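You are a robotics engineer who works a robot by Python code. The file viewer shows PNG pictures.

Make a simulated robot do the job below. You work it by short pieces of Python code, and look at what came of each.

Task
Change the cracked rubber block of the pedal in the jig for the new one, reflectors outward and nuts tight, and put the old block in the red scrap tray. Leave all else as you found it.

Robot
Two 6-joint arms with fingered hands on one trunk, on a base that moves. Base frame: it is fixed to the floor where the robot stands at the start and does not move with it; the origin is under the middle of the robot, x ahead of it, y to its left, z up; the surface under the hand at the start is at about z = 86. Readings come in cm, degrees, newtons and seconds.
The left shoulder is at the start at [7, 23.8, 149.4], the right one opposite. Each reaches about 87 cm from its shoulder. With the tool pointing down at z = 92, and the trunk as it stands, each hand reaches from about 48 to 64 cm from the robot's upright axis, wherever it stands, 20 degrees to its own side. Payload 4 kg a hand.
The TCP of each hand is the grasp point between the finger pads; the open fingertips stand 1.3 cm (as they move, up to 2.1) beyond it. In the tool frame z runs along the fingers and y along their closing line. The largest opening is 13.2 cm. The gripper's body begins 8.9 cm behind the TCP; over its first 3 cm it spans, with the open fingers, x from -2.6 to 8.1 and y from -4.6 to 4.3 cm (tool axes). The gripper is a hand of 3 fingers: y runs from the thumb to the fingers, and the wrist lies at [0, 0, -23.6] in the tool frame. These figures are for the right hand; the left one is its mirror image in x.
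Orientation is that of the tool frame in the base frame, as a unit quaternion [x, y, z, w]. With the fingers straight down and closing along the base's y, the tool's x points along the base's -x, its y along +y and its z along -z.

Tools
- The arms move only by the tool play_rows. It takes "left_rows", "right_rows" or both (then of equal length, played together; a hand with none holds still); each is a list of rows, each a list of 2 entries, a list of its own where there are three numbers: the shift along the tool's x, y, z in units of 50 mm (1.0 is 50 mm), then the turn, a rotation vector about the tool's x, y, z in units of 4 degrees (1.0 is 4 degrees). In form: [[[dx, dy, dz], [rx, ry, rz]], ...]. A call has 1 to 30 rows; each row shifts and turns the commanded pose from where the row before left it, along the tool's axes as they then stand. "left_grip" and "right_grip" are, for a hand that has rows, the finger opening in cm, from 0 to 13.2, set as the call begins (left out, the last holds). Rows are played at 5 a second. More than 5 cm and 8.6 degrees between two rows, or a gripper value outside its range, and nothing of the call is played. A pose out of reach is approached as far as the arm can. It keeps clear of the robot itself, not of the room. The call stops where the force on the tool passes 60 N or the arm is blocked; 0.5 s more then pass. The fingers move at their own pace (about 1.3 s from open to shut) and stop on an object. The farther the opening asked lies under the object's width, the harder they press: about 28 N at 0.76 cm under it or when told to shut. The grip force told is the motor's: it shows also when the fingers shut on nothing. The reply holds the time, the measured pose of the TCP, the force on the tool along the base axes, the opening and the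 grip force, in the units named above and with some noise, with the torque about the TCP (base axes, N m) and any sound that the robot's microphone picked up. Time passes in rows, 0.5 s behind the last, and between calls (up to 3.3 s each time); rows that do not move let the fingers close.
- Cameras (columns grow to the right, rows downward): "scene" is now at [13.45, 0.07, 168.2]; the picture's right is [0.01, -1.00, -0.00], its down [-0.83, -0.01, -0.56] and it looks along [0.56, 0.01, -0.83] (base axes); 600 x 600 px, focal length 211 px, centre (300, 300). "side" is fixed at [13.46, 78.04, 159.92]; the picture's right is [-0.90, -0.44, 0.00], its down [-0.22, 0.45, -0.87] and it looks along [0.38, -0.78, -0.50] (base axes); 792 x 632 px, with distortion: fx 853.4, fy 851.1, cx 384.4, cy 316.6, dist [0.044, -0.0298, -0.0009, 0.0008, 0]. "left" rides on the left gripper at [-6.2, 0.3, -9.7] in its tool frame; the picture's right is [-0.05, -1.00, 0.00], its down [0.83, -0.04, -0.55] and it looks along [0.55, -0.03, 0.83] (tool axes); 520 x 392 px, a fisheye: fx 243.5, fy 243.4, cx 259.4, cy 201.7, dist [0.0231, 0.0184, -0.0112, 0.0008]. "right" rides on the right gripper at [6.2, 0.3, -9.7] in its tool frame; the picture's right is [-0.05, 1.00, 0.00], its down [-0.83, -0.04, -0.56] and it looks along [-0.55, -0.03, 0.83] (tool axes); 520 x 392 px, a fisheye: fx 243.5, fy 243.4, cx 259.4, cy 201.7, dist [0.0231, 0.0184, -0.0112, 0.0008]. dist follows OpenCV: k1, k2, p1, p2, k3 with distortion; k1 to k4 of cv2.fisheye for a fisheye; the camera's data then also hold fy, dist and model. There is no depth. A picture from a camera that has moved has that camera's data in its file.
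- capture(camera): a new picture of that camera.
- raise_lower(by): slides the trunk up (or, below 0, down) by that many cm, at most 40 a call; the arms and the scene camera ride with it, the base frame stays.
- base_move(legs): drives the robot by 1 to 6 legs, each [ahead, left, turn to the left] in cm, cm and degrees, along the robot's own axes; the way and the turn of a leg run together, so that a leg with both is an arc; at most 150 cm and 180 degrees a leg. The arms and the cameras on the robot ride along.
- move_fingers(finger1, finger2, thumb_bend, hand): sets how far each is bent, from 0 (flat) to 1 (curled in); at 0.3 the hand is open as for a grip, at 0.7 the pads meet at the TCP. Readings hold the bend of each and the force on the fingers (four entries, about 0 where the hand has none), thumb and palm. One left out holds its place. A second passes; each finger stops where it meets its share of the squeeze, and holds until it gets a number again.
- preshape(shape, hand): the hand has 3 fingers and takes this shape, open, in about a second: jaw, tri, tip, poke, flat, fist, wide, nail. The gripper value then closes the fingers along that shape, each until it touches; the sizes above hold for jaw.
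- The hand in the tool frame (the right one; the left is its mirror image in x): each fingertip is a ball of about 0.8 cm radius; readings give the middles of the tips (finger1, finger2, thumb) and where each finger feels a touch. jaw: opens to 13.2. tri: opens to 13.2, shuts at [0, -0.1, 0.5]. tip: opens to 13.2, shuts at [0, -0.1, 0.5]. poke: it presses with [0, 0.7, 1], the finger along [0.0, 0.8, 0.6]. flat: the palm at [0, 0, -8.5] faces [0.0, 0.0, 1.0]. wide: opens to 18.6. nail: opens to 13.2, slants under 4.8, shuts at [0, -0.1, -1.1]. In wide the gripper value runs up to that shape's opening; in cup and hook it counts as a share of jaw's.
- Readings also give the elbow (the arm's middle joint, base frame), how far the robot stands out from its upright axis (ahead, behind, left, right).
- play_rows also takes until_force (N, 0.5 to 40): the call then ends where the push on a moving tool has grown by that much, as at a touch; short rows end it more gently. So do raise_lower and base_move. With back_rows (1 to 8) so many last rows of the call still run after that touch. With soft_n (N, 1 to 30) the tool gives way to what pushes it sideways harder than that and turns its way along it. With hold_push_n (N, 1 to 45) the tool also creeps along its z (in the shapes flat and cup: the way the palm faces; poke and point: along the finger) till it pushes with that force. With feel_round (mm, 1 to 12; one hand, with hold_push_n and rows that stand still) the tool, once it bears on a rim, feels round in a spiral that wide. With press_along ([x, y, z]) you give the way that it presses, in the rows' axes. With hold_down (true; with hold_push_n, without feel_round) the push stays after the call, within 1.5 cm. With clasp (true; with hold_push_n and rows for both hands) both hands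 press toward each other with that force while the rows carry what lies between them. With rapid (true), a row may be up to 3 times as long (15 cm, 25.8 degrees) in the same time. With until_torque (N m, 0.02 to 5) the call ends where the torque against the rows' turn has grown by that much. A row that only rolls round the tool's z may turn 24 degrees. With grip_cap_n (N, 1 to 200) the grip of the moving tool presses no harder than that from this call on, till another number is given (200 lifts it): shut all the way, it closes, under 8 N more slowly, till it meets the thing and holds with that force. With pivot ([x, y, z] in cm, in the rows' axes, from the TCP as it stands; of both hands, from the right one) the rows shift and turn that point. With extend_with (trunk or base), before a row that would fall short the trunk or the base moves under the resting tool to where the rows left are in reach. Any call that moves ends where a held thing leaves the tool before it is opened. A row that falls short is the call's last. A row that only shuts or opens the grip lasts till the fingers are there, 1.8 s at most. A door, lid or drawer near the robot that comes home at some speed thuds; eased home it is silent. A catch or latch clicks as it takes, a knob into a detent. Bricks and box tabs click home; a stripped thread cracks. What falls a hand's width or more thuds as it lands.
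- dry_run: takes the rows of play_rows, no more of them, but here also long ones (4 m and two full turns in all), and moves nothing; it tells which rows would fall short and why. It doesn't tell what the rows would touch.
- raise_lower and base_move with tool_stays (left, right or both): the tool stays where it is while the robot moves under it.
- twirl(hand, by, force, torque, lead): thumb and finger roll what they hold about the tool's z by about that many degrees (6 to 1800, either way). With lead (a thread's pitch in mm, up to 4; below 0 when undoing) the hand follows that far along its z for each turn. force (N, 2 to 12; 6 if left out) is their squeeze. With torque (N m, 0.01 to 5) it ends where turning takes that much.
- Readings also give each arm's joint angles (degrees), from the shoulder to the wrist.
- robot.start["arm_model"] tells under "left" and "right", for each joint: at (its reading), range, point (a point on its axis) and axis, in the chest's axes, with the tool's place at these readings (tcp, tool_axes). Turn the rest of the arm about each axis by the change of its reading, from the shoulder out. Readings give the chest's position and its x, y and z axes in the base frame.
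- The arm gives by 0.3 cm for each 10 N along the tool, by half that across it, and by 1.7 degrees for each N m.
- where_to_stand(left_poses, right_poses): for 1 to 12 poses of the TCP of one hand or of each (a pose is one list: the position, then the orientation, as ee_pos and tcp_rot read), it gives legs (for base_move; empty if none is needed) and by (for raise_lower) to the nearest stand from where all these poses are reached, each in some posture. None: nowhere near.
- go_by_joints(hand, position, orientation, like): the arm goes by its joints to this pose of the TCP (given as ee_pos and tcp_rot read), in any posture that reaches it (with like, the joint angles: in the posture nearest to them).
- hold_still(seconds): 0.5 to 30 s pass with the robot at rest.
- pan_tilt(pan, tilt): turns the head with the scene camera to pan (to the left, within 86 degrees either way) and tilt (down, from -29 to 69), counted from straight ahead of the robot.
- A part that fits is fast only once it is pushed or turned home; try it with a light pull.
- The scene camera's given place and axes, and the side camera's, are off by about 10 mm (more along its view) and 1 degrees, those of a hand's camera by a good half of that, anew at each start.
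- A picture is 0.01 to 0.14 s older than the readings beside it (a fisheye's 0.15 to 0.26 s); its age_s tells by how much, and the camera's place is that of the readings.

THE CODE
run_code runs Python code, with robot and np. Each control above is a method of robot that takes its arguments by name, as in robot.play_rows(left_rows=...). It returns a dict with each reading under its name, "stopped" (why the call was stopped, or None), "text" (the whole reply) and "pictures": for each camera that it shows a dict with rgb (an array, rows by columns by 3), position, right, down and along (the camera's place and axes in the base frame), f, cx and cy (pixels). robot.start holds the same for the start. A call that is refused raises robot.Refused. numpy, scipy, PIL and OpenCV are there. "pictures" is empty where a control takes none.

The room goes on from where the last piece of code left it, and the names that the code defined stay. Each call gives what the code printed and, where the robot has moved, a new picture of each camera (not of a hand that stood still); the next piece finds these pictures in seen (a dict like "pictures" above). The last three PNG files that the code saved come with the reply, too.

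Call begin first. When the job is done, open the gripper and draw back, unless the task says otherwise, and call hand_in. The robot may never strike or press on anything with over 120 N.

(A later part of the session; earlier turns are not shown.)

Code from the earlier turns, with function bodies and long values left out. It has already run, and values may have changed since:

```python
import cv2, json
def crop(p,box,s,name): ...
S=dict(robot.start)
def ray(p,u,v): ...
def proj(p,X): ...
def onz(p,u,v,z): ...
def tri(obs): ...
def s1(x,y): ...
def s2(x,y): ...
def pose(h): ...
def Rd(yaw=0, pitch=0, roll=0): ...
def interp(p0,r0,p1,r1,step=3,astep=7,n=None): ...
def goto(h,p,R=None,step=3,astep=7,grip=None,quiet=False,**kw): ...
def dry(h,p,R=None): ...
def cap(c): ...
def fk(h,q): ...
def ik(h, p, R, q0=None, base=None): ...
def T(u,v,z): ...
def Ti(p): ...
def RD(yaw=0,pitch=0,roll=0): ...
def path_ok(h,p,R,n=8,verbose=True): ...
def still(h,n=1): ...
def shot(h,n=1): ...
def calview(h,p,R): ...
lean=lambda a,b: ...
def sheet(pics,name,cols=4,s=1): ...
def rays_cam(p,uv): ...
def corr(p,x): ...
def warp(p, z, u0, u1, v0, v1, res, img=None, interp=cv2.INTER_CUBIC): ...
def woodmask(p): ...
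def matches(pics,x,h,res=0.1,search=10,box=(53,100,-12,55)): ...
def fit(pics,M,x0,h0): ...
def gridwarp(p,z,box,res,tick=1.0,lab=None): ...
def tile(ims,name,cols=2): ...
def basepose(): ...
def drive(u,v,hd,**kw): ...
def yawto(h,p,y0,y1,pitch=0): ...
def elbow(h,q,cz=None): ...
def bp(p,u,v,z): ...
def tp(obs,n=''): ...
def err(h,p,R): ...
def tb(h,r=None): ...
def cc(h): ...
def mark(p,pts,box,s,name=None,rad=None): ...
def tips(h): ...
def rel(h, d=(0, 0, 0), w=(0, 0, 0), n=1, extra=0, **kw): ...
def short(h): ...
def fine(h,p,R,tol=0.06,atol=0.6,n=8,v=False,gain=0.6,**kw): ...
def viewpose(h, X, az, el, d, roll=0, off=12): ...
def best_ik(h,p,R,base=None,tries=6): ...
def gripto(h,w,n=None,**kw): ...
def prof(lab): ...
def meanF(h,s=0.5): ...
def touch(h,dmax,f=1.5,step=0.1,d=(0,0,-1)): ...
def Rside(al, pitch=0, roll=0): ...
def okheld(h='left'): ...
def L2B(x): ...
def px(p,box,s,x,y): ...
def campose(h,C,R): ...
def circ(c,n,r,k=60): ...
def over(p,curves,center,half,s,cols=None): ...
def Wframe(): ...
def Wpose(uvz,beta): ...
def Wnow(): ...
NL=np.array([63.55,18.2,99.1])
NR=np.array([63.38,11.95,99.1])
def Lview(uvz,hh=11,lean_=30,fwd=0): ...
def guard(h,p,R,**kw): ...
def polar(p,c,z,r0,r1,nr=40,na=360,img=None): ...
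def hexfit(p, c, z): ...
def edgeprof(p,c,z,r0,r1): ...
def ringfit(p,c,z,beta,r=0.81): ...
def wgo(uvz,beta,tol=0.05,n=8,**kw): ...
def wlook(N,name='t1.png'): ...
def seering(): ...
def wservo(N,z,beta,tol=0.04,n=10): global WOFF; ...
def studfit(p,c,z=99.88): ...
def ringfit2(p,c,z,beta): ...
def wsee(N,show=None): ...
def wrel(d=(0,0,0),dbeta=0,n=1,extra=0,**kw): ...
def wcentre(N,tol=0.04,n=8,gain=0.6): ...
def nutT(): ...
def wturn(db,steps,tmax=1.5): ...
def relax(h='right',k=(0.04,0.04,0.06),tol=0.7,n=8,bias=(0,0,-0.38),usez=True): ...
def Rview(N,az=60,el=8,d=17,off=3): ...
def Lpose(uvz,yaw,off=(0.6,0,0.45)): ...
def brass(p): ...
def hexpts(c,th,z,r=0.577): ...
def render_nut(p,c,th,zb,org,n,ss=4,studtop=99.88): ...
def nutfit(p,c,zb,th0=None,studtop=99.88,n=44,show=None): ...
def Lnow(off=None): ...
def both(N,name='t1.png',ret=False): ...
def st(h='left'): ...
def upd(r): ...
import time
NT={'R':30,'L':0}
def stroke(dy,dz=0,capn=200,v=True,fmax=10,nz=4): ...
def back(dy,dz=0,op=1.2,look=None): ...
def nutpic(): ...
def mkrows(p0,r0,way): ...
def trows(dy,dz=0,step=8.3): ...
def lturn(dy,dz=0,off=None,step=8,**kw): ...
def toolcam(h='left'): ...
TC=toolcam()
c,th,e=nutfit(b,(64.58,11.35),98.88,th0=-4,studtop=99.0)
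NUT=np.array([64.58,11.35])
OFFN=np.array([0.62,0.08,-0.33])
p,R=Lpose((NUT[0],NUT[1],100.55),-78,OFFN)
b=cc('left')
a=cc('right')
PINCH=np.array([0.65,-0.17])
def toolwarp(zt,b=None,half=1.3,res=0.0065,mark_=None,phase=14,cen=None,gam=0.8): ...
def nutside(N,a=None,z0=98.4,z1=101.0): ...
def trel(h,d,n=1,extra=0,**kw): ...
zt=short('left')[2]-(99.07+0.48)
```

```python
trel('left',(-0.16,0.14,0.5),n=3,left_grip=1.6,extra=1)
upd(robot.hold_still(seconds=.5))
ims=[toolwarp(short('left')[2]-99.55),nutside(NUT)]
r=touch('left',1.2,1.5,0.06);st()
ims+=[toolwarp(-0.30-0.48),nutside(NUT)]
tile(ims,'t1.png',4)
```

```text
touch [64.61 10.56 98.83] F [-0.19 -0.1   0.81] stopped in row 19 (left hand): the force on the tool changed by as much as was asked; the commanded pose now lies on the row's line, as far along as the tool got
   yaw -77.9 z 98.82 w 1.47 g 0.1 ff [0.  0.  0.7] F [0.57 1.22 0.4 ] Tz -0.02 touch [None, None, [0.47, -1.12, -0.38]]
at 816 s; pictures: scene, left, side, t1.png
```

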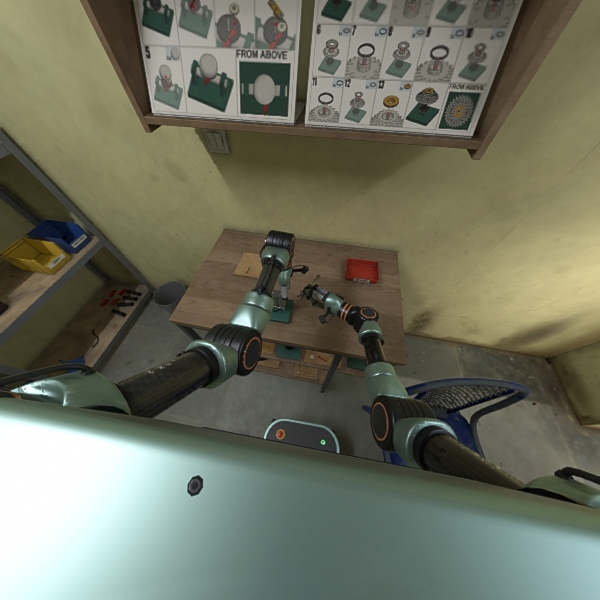

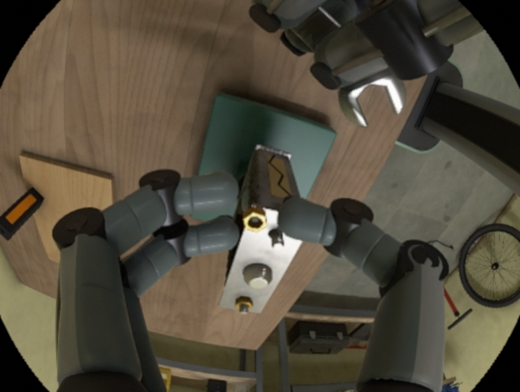

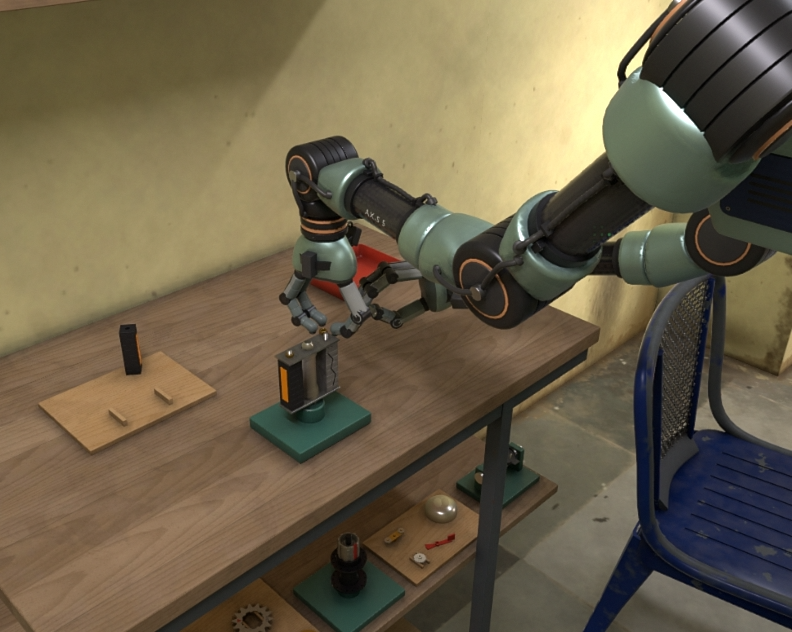

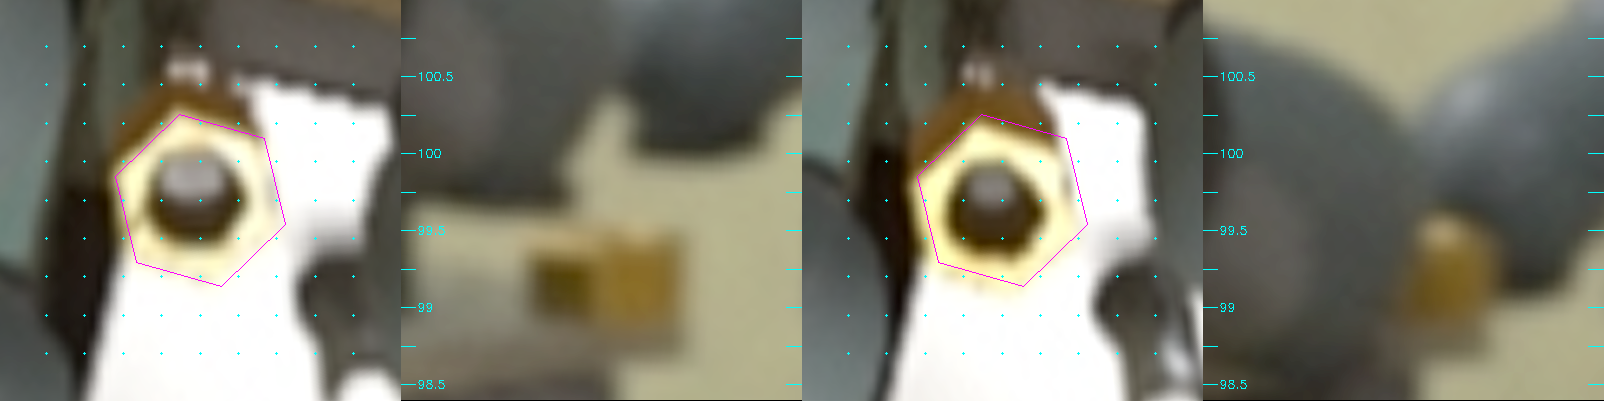

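```python
trel('left',(0.03,0,-0.2),n=2,extra=1);st()
r=gripto('left',0.7,4,grip_cap_n=4);st()
ims=[toolwarp(-0.6),nutside(NUT)]
r=gripto('left',0,8,grip_cap_n=4);st();print(S['left_fingertips'])
ims+=[toolwarp(-0.6),nutside(NUT)]
r=rel('left',(0,0,0.14),n=2,extra=1);st()
ims+=[toolwarp(-0.6),nutside(NUT)]
tile(ims,'t1.png',4)
```

```text
yaw -77.9 z 98.85 w 1.47 g 0.0 ff [0. 0. 0.] F [0.48 0.15 0.1 ] Tz 0.0 touch None
   yaw -77.9 z 98.85 w 0.74 g 0.1 ff [0.  0.1 0. ] F [-0.49  0.58  0.2 ] Tz 0.01 touch None
   yaw -77.9 z 98.88 w 0.24 g 4.3 ff [0.  3.2 3. ] F [-0.73 -0.01  1.4 ] Tz 0.02 touch [None, [0.66, 0.46, -0.37], [0.46, -0.5, -0.42]]
[[-1.15, 0.64, -1.23], [1.21, 0.98, -0.97], [0.01, -1.03, -1.19]]
   yaw -77.9 z 99.12 w 0.23 g 4.0 ff [0.  2.9 2.6] F [1.35 0.73 0.2 ] Tz -0.01 touch [None, [0.64, 0.48, -0.37], [0.53, -0.47, -0.38]]
at 821 s; pictures: scene, left, side, t1.png
```

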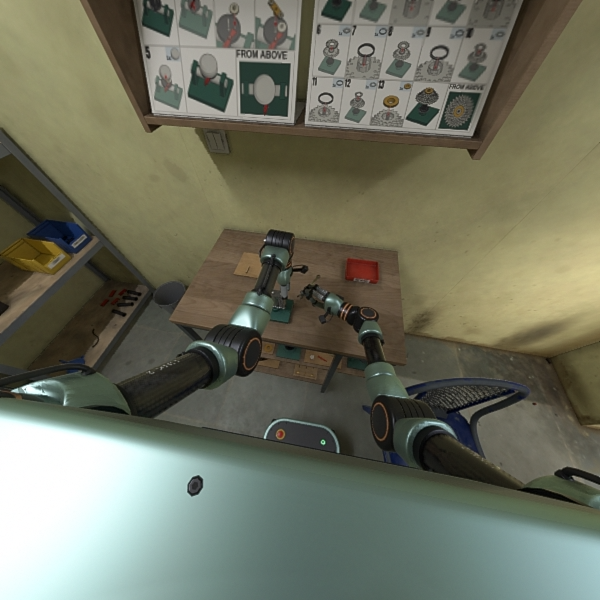

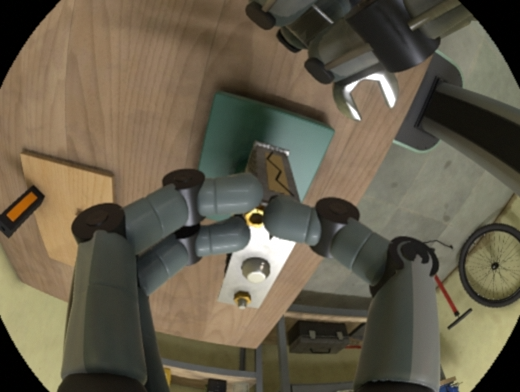

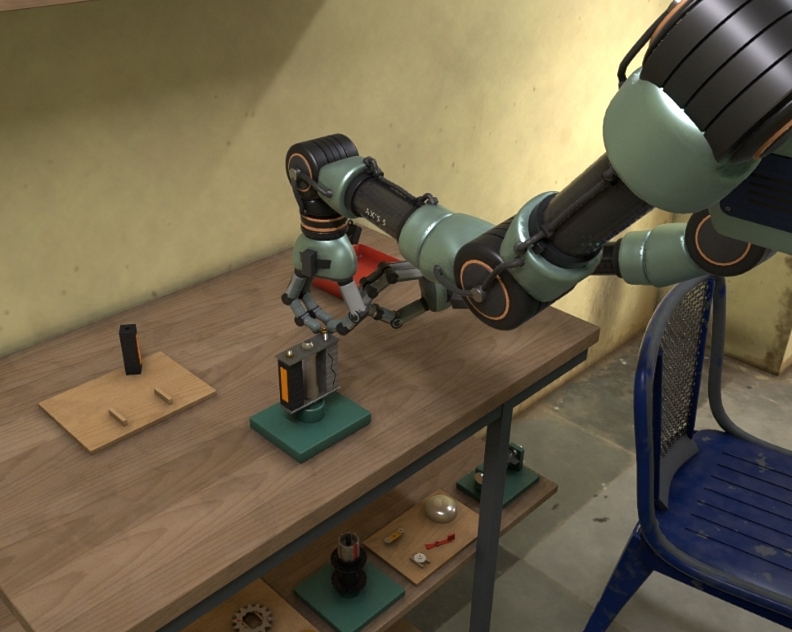

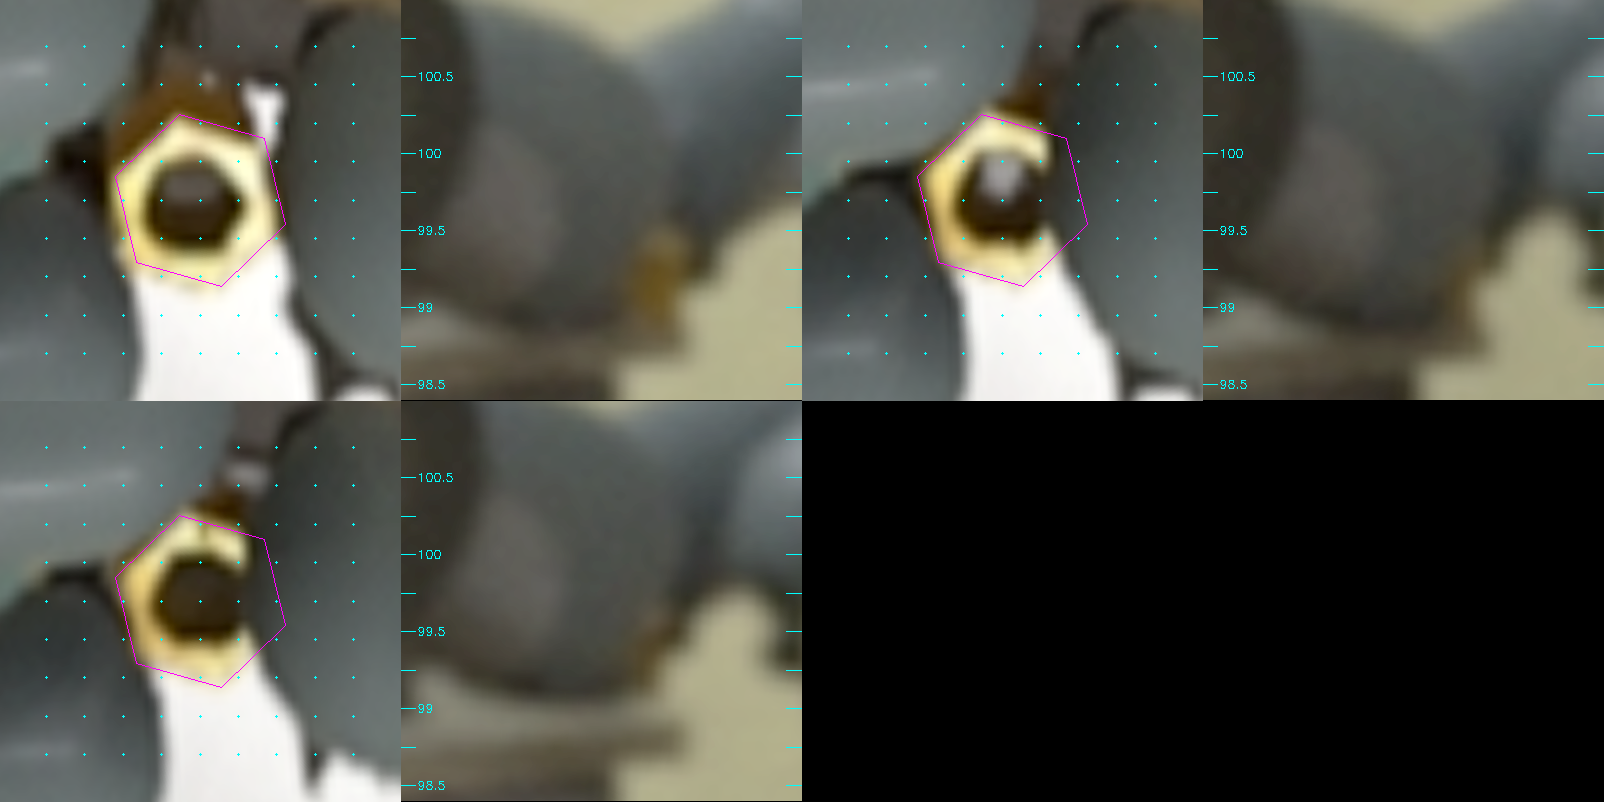

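```python
ims=[]
for s_ in (2,3,6):
    upd(robot.hold_still(seconds=s_));st();ims+=[toolwarp(-0.6)]
    if S['left_width']<0.15:break
ims+=[nutside(NUT)]
tile(ims,'t1.png',4)
```

```text
yaw -77.9 z 99.13 w 0.23 g 4.6 ff [0.  2.8 2.7] F [-0.32  0.01 -0.8 ] Tz -0.02 touch [None, [0.69, 0.57, -0.41], [0.49, -0.43, -0.28]]
   yaw -77.9 z 99.12 w 0.23 g 3.7 ff [0.  2.8 2.8] F [-0.59  0.55  0.7 ] Tz 0.01 touch [None, [0.74, 0.54, -0.43], [0.56, -0.5, -0.31]]
   yaw -77.9 z 99.12 w 0.23 g 4.1 ff [0.  2.7 2.7] F [ 0.15 -0.16  0.  ] Tz 0.02 touch [None, [0.68, 0.51, -0.36], [0.56, -0.55, -0.34]]
at 832 s; pictures: scene, side, t1.png
```

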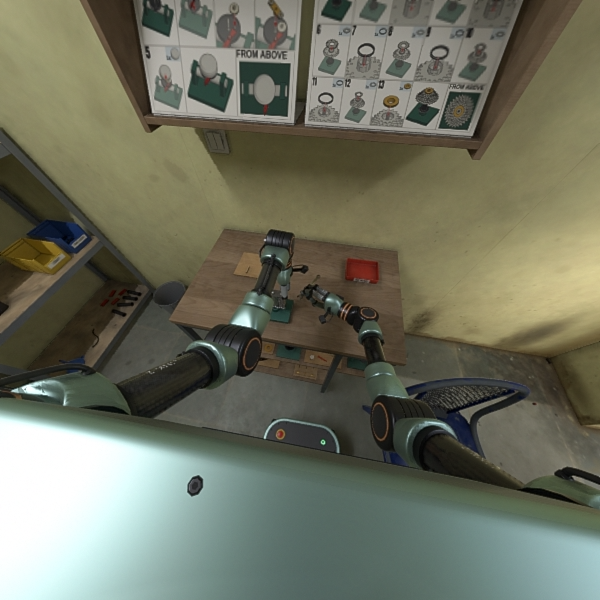

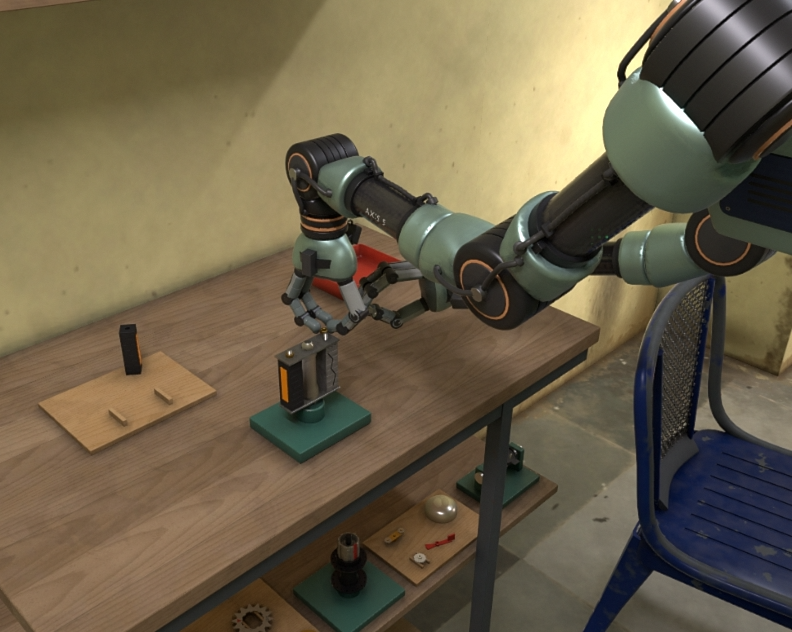

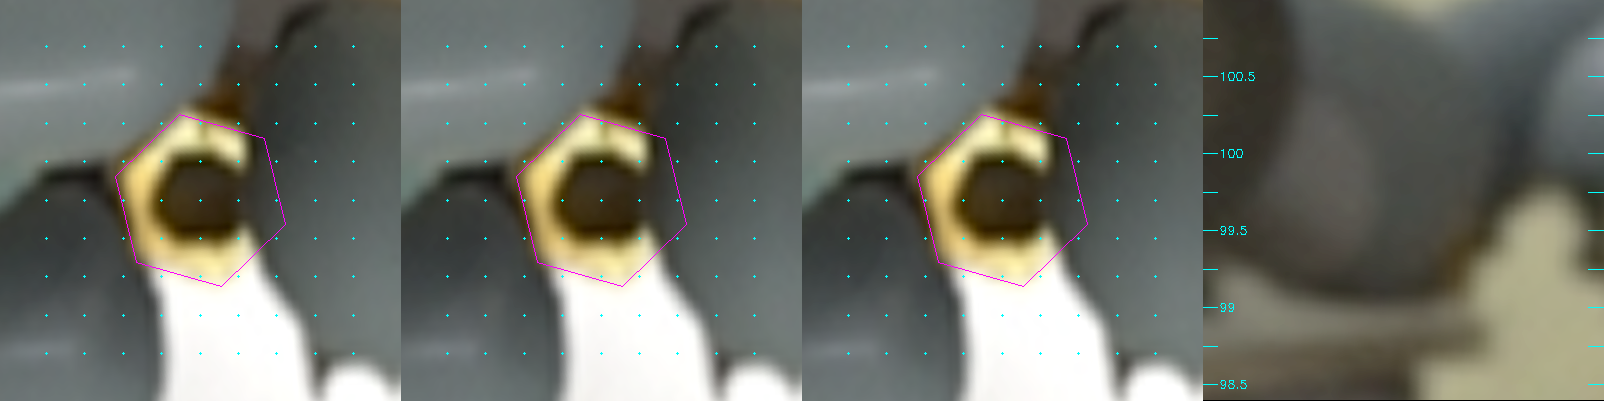

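```python
def path(h,pts,**kw):
    p0,r0=pose(h);way=[];pp,rr=p0,r0
    for p,R,step in pts:
        w=interp(pp,rr,p,R,step,7);way+=w;pp,rr=w[-1]
    rows=mkrows(p0,r0,way)
    for i in range(0,len(rows),30):
        r=upd(robot.play_rows(**{h+'_rows':rows[i:i+30]},**kw))
        if r['stopped'] or 'out of reach' in r['text']:tb(h,r);break
    return r
Rn=pose('left')[1];here=short('left')
PK={'R':(61,31.5)}
q=S['left_joint angles'];print(ik('left',T(61,31.5,85.7),Rn))
if ik('left',T(61,31.5,85.7),Rn)[1]<0.1:
    r=path('left',[(T(here[0],here[1],101),Rn,0.6),(T(63,20,101.3),Rn,2),(T(61,31.5,100),Rn,2.2),(T(61,31.5,88),Rn,2),(T(61,31.5,86.9),Rn,0.6)]);st()
    ims=[toolwarp(-0.6)]
    r=touch('left',1.4,1.3,0.06);st()
    ims+=[toolwarp(-0.6)];tile(ims,'t1.png',2)
```

```text
(array([ 30.85,  10.68,   0.  ,  44.51,   9.39, -75.66,   4.17]), np.float64(4.431114453271473e-14))
   yaw -77.9 z 86.74 w 0.21 g 2.9 ff [0.  2.9 2.7] F [-1.17  1.1  -0.1 ] Tz 0.03 touch [None, [0.72, 0.55, -0.26], [0.48, -0.6, -0.33]]
touch [61.02 31.52 85.87] F [-0.12  0.29  0.83] stopped in row 19 (left hand): the force on the tool changed by as much as was asked; the commanded pose now lies on the row's line, as far along as the tool got
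   yaw -77.9 z 85.91 w 0.21 g 4.1 ff [0.  3.3 3.2] F [-0.67  0.84  0.8 ] Tz -0.03 touch [None, [0.69, 0.52, -0.4], [0.5, -0.52, -0.43]]
at 843 s; pictures: scene, left, side, t1.png
```

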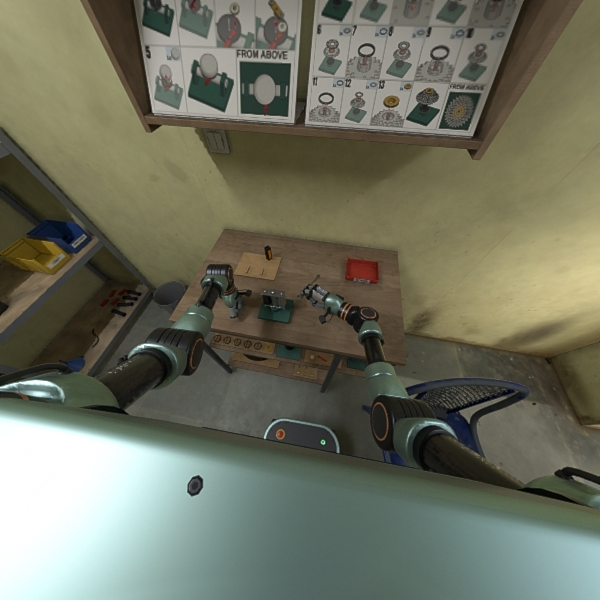

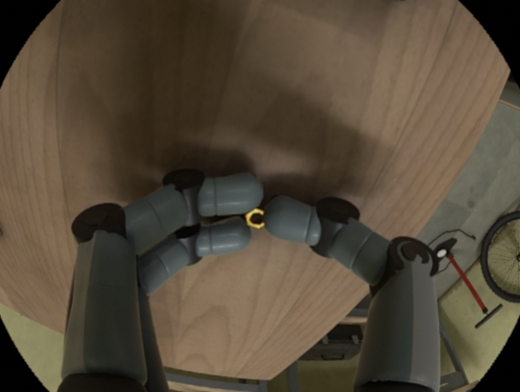

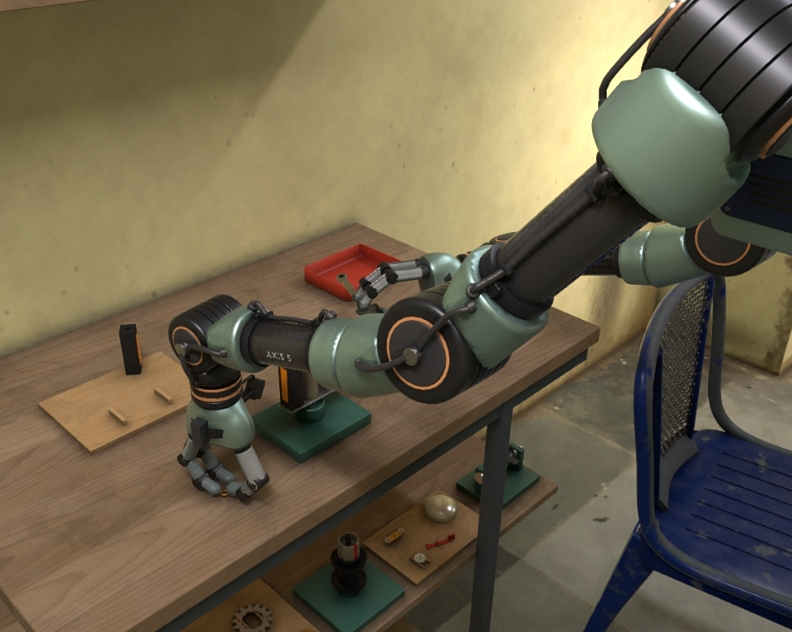

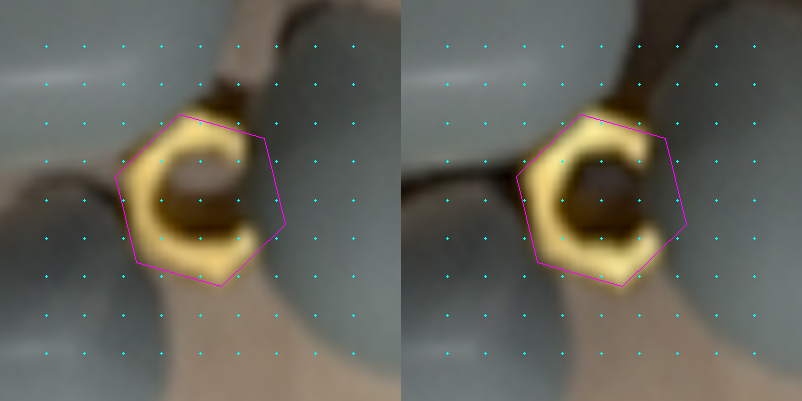

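```python
gripto('left',0.7,4);gripto('left',1.6,3)
PKP={'R':pose('left')}
rel('left',(0,0,1.5),n=3)
upd(robot.hold_still(seconds=.5));ims=[toolwarp(1.5-0.78)]
goto('left',T(62,31,103),Rn,quiet=True)
goto('left',T(63,27,103),RD(50),quiet=True)
OFF=np.array([0.62,0,-0.33])
p,R=Lpose((NL[0],NL[1],100.7),50,OFF);print(ik('left',*Lpose((NL[0],NL[1],99.3),78,OFF)))
guard('left',p+[0,0,1.5],R,quiet=True);guard('left',p,R,step=0.5)
upd(robot.hold_still(seconds=.5))
ims+=[toolwarp(short('left')[2]-99.55),nutside(NL)];tile(ims,'t1.png',3)
```

```text
(array([  31.83,   -2.77,    0.  ,   68.7 ,   -2.44, -100.55,  168.95]), np.float64(2.676918208720943e-11))
left t 857.7 uvz [ 63.89  18.56 100.25] ypr [49.88  0.17  0.19] F [-0.32 -0.31 -0.1 ] T [ 0.01 -0.02 -0.01] w 1.38 g 0.0 ff [0.0, 0.0, 0.0, 0.0, 0.1, 0.0]
  >> right_touch: [[1.23, 0.18, 0.39], [-1.06, 0.13, 0.35], [-0.05, -0.17, 0.26]]
at 858 s; pictures: scene, left, side, t1.png
```

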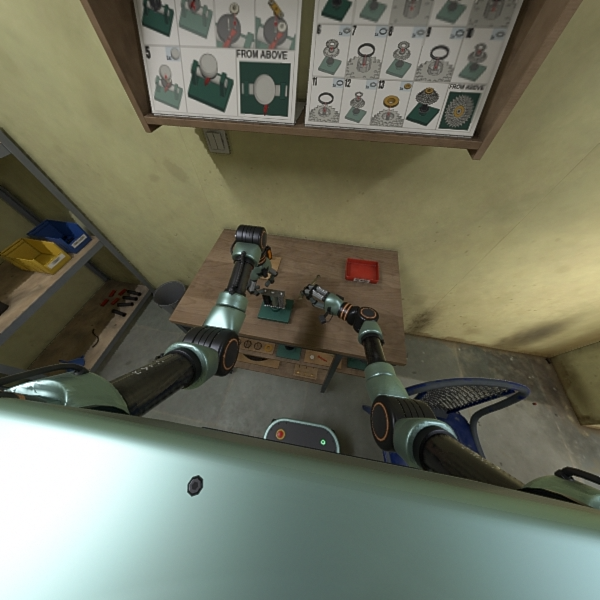

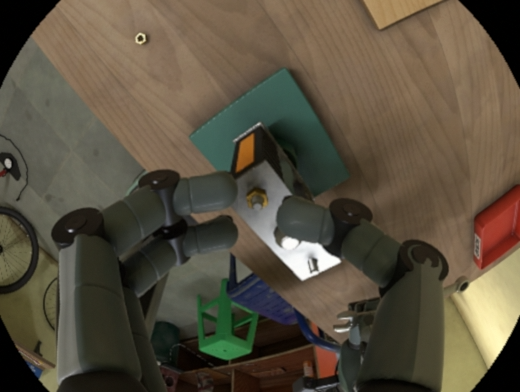

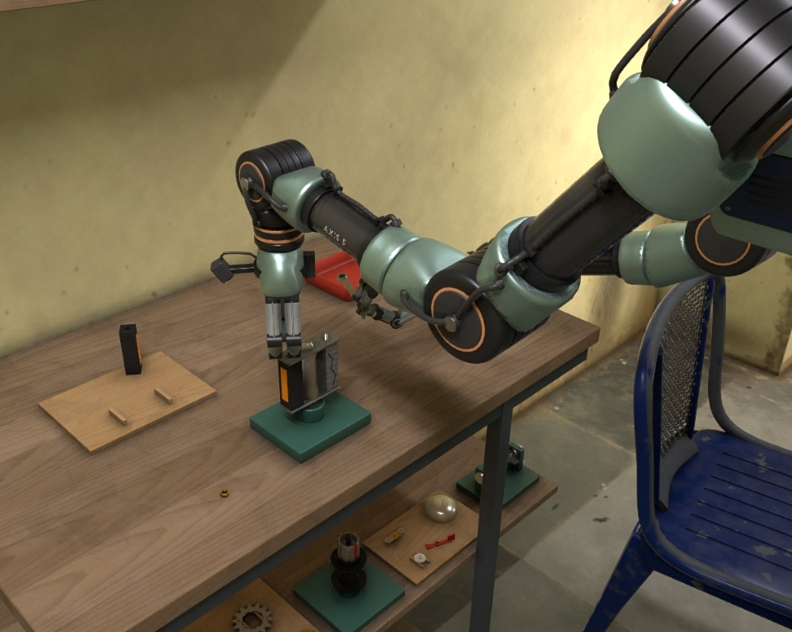

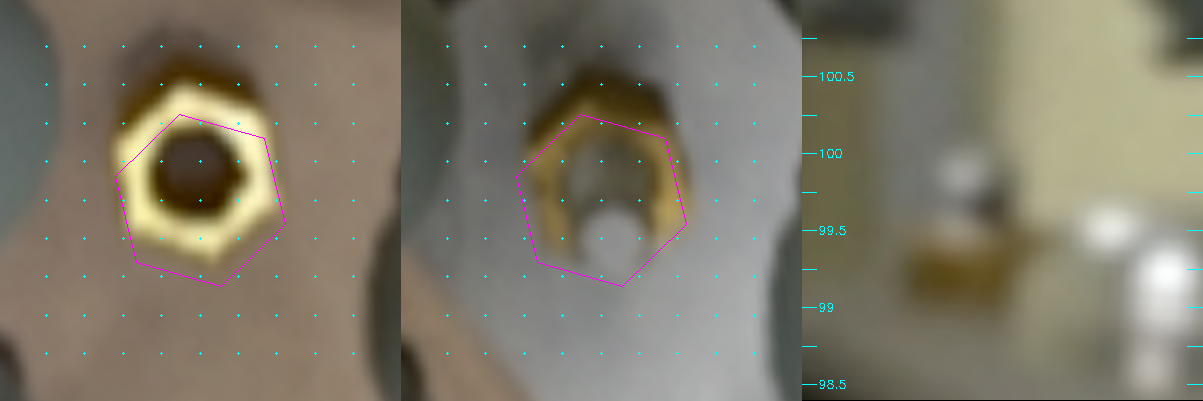

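```python
trel('left',(-0.03,-0.06,0.7),n=3)
r=touch('left',1.2,1.5,0.06);st()
trel('left',(0,0,-0.2),n=2,extra=1);st()
ims=[toolwarp(-0.6)]
stroke(28,0,nz=7)
gripto('left',1.2,4)
ims+=[toolwarp(-0.6),nutside(NL)];tile(ims,'t1.png',3)
```

```text
touch [64.04 18.5  98.78] F [0.21 0.46 0.12] stopped in row 16 (left hand): the force on the tool changed by as much as was asked; the commanded pose now lies on the row's line, as far along as the tool got
   yaw 49.9 z 98.76 w 1.66 g 0.0 ff [0.  0.  0.1] F [ 0.05 -0.51  0.1 ] Tz 0.03 touch None
   yaw 49.9 z 98.88 w 1.55 g 0.1 ff [0. 0. 0.] F [-0.46  0.49  0.3 ] Tz 0.01 touch None
   yaw 78.3 z 99.02 w 0.01 g 27.7 ff [ 0.  17.4 24.4] F [1.89 1.   2.1 ] Tz -0.02 touch [None, [0.7, 0.58, -0.24], [0.31, -0.36, -0.36]]
at 869 s; pictures: scene, left, side, t1.png
```

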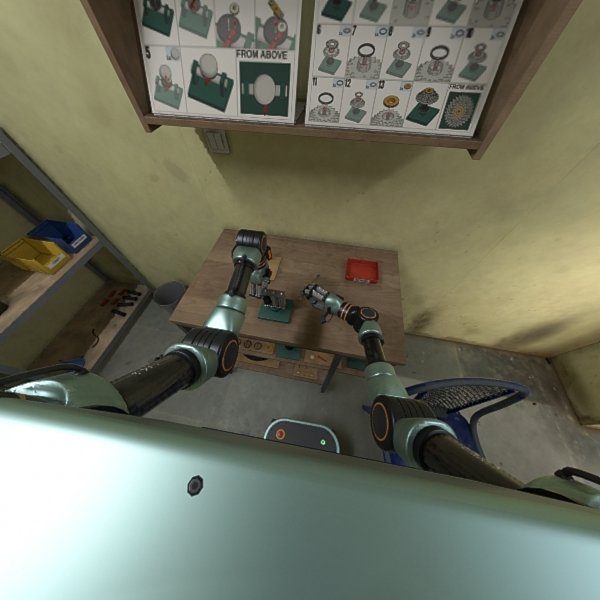

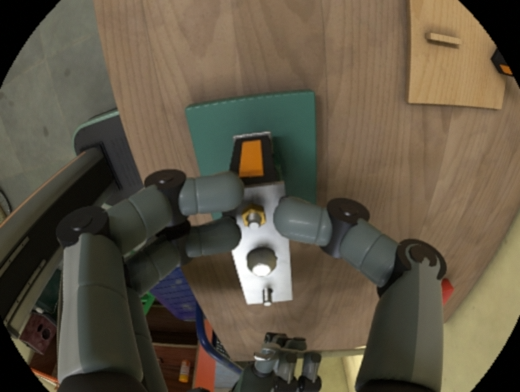

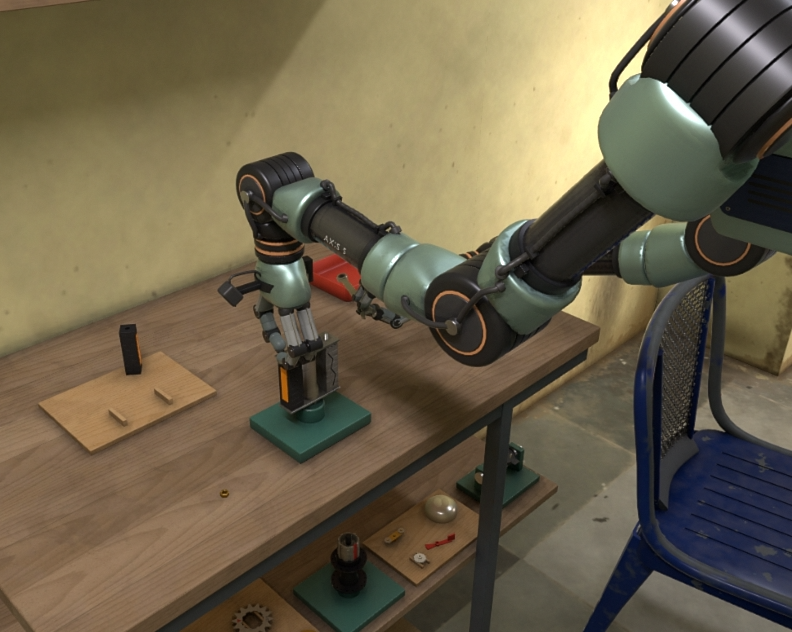

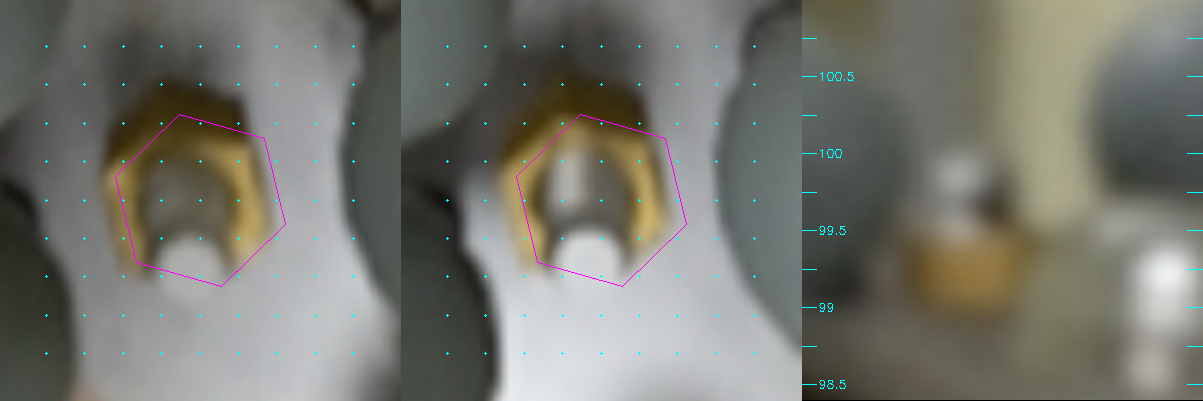

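```python
NT['L']=21
trel('left',(0,0.08,0),n=1)
ims=[];t0=time.time()
for i in range(25):
    if not back(-60):break
    if not stroke(60,0,v=(i%3==0),capn=200 if i<20 else 12):st();break
    NT['L']+=60
    if i%6==5 or i==24:
        gripto('left',1.3,4);ims+=[nutside(NL),toolwarp(-0.6-NT['L']/3600)]
print(time.time()-t0,NT)
tile(ims,'t1.png',4)
```

```text
yaw 78.6 z 99.02 w 0.0 g 28.3 ff [ 0.  17.2 24.5] F [1.81 0.24 2.6 ] Tz 0.02 touch [None, [0.66, 0.55, -0.27], [0.29, -0.48, -0.4]]
   yaw 78.2 z 99.18 w 0.01 g 28.0 ff [ 0.  17.4 25.9] F [ 4.29 -1.72  1.2 ] Tz 0.01 touch [None, [0.71, 0.61, -0.18], [0.23, -0.35, -0.39]]
   yaw 78.3 z 99.09 w 0.01 g 27.9 ff [ 0.  19.1 25.8] F [ 2.34 -0.12  3.6 ] Tz 0.03 touch [None, [0.75, 0.61, -0.19], [0.35, -0.5, -0.43]]
   yaw 78.1 z 98.99 w 0.01 g 27.6 ff [ 0.  16.7 28. ] F [ 4.83 -0.41  1.  ] Tz 0.01 touch [None, [0.72, 0.69, -0.2], [0.17, -0.4, -0.3]]
   yaw 78.2 z 99.1 w 0.0 g 27.7 ff [ 0.1 17.1 24.7] F [ 2.35 -0.85  2.2 ] Tz 0.02 touch [None, [0.66, 0.65, -0.24], [0.35, -0.51, -0.43]]
   yaw 78.3 z 99.11 w 0.01 g 28.4 ff [ 0.  17.7 24.8] F [ 2.15 -1.22  2.2 ] Tz 0.02 touch [None, [0.72, 0.61, -0.3], [0.26, -0.44, -0.45]]
   yaw 78.1 z 99.07 w 0.0 g 28.2 ff [ 0.  23.7 27. ] F [ 3.84 -0.92  1.2 ] Tz 0.01 touch [None, [0.84, 0.63, -0.6], [0.23, -0.4, -0.46]]
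   yaw 78.1 z 99.05 w 0.17 g 5.0 ff [0.  3.1 4.1] F [ 0.86 -1.1   1.  ] Tz -0.01 touch [None, [0.8, 0.32, -0.85], [0.39, -0.48, -0.62]]
   yaw 78.4 z 99.05 w 0.02 g 11.7 ff [ 0.1  9.3 13.5] F [1.02 0.42 2.5 ] Tz -0.01 touch [None, [0.92, 0.45, -0.89], [0.23, -0.34, -0.82]]
268.3924345970154 {'R': 1830, 'L': 1521}
at 1029 s; pictures: scene, side, t1.png
```

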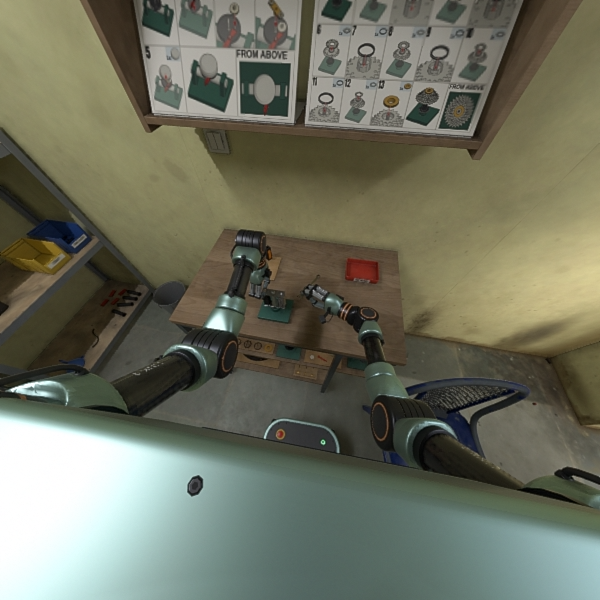

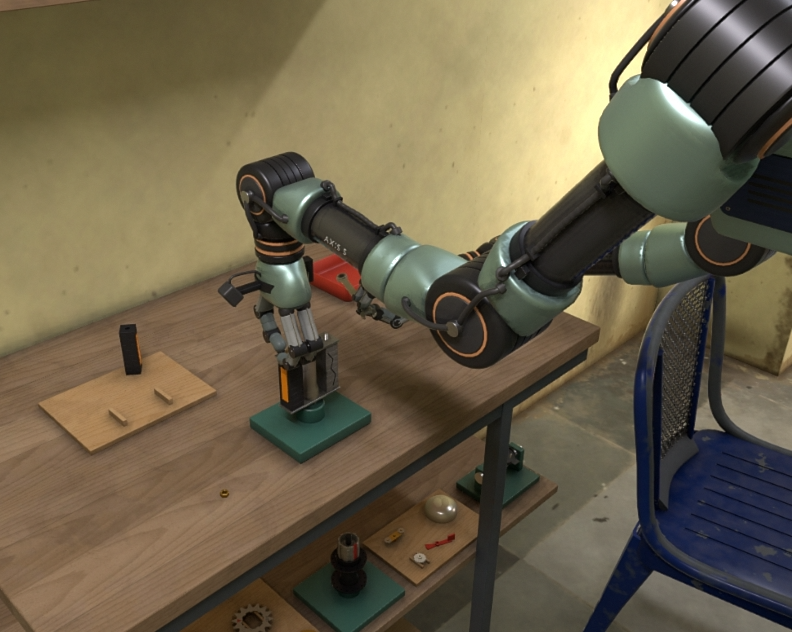

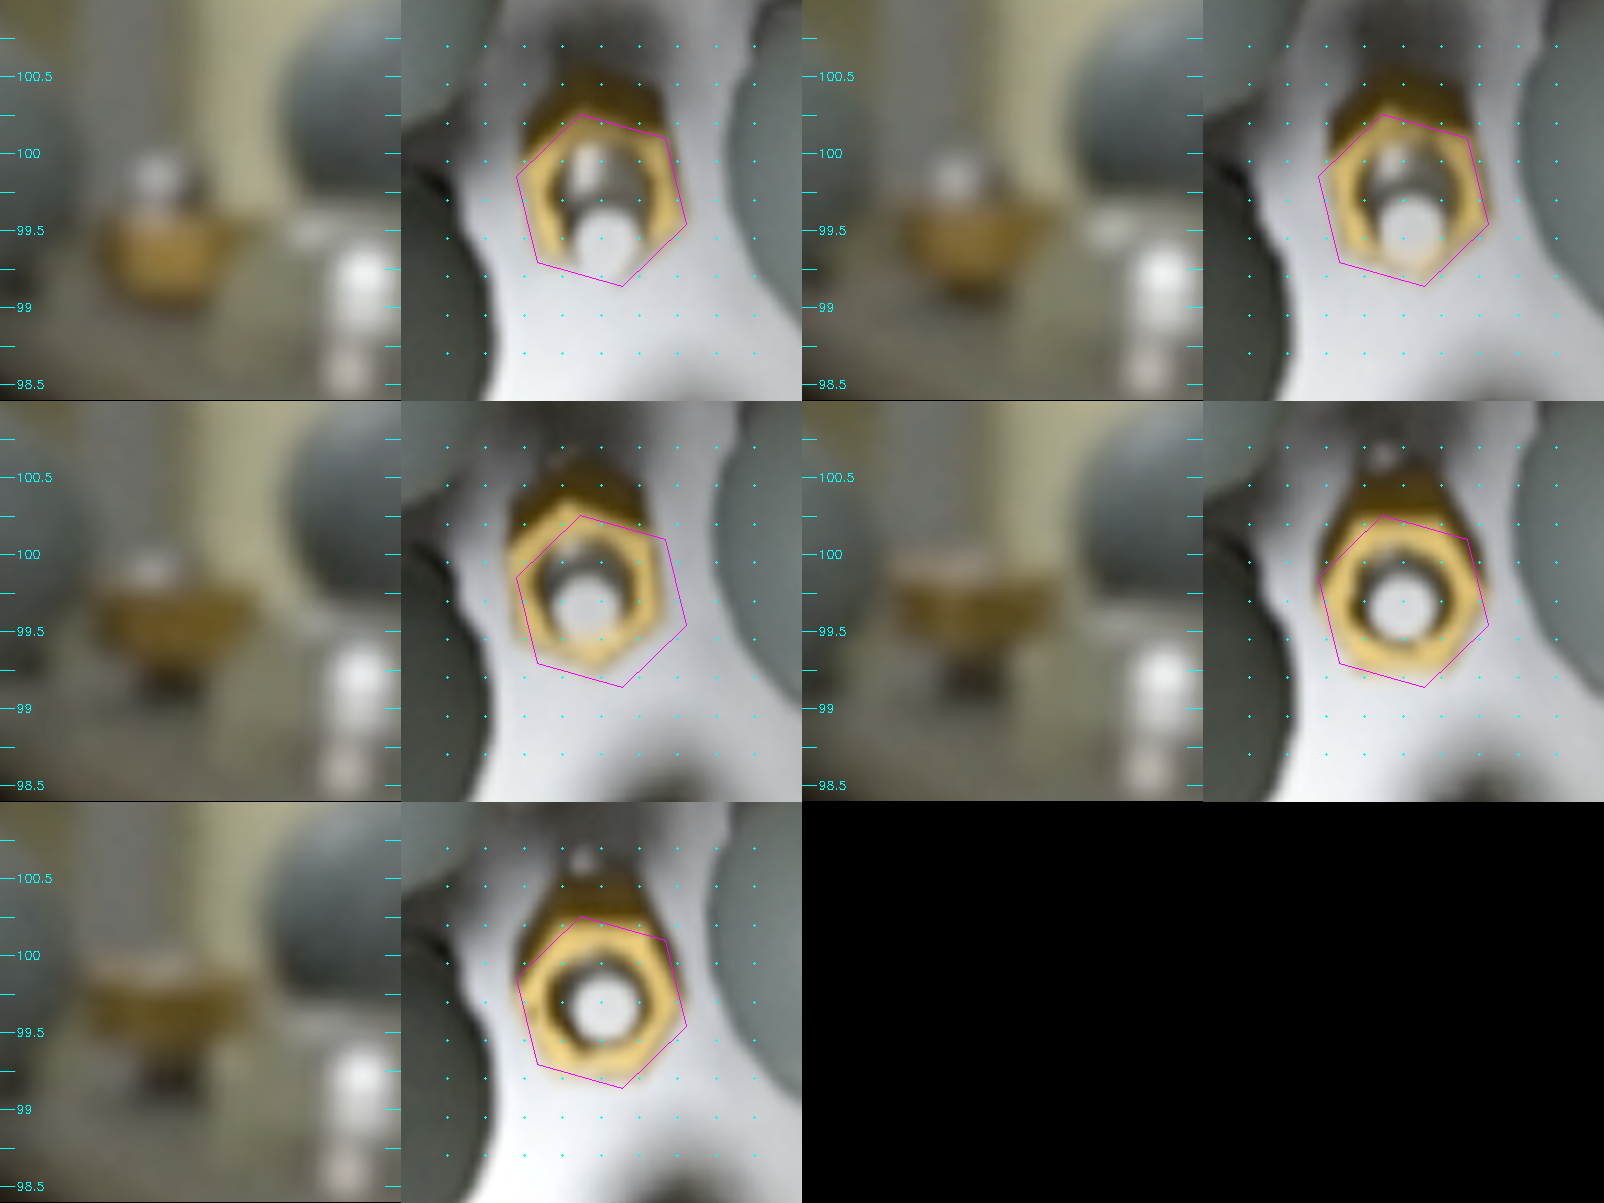

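```python
print(ik('left',T(60,37,85.7),RD(68)))
for i in range(2):
    back(-60);stroke(60,0,capn=8,nz=5)
back(-60)
r=touch('left',0.6,1.4,0.05);st()
rel('left',(0,0,0.06),n=1)
ims=[toolwarp(-1.15,phase=30)]
stroke(52,0.02,capn=4.5,nz=7)
r=rel('left',(0,0,0.3),n=2);st()
t=S.get('left_touch')
ok=t and t[1] and t[2] and t[1][2]<-0.8 and t[2][2]<-0.85 and S['left_width']>0.22 and S['left_contact_force'][2]>-1.5
print('ok',ok)
if ok:
    here=short('left');Rn2=pose('left')[1]
    r=path('left',[(T(here[0],here[1],100.3),Rn2,0.45),(T(63,23,100.5),Rn2,2.3),(T(60,37,92),Rn2,3.3),(T(60,37,86.5),Rn2,2.7)]);st()
    ims+=[toolwarp(-1.15,phase=30)]
    r=touch('left',1.0,1.3,0.1);st()
ims+=[toolwarp(-0.9,phase=30)];tile(ims,'t1.png',3)
```

```text
(array([ 31.71,  16.11,   0.  ,  40.76,  14.18, -73.98, 145.31]), np.float64(4.9983362921205025e-14))
   yaw 78.2 z 99.02 w 0.12 g 6.7 ff [0.  5.3 5.4] F [-0.47  0.17  2.3 ] Tz 0.0 touch [None, [0.83, 0.41, -0.93], [0.42, -0.53, -0.91]]
   yaw 78.2 z 99.07 w 0.07 g 7.8 ff [0.1 6.  5.7] F [-0.3   0.64  2.5 ] Tz -0.02 touch [None, [0.83, 0.5, -0.9], [0.29, -0.4, -0.85]]
touch [64.1  18.29 98.87] F [0.18 0.2  0.76] stopped in row 9 (left hand): the force on the tool changed by as much as was asked; the commanded pose now lies on the row's line, as far along as the tool got
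   yaw 18.1 z 98.88 w 1.24 g 0.0 ff [0.  0.2 0.4] F [-0.27 -0.5   0.4 ] Tz -0.03 touch [None, None, [-0.03, -1.52, -0.26]]
   yaw 70.2 z 98.73 w 0.3 g 4.3 ff [0.1 2.8 2.6] F [-0.57 -0.18 -0.4 ] Tz -0.02 touch [None, [0.85, 0.42, -1.17], [0.3, -0.4, -1.25]]
   yaw 70.1 z 99.1 w 0.21 g 4.4 ff [0.1 3.1 3.2] F [-1.14 -0.03  0.2 ] Tz -0.03 touch [None, [0.81, 0.37, -1.08], [0.39, -0.49, -1.19]]
ok False
at 1050 s; pictures: scene, left, side, t1.png
```

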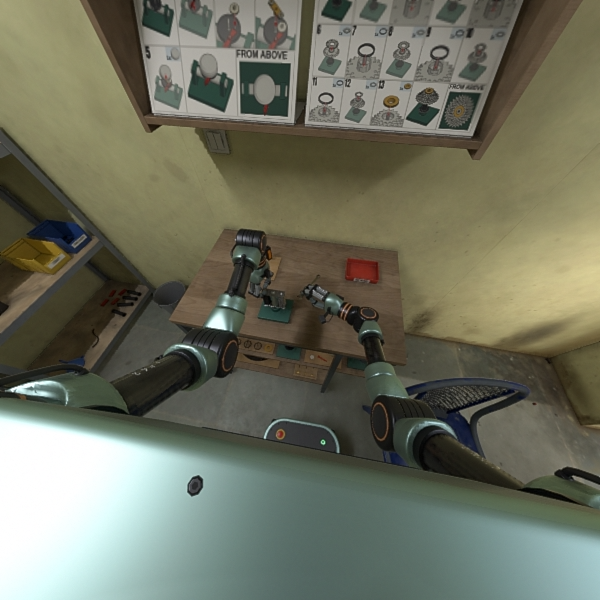

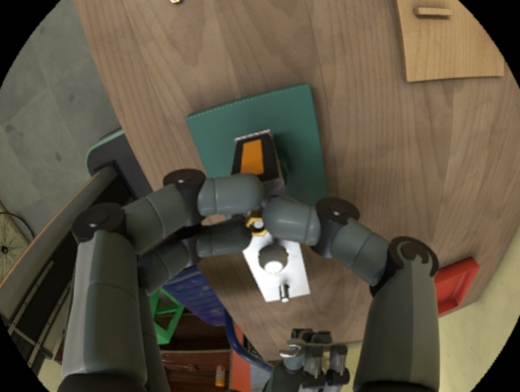

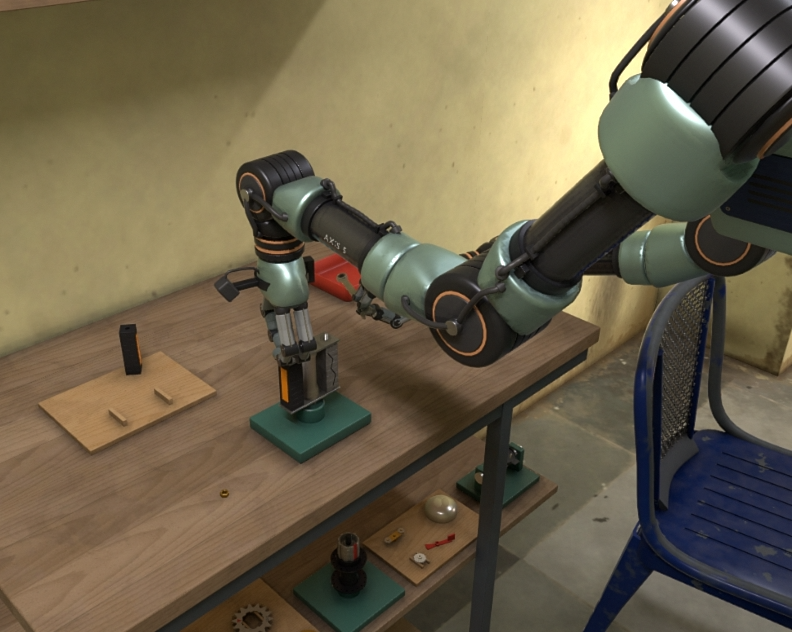

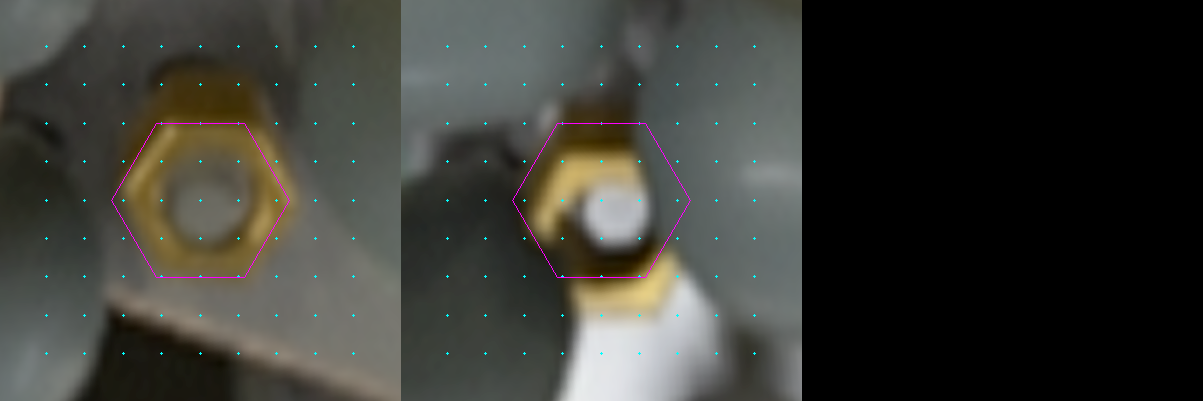

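```python
import inspect
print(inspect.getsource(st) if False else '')
st()
print(short('left'))
r=robot.capture(camera='left')
print(r.keys())
print(r['text'])
```

```text

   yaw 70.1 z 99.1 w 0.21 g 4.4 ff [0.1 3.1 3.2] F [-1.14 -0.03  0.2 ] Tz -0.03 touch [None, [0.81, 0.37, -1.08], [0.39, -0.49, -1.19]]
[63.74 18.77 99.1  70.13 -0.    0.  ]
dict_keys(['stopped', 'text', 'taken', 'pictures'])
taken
at 1050 s; pictures: none, as the robot has not moved
```

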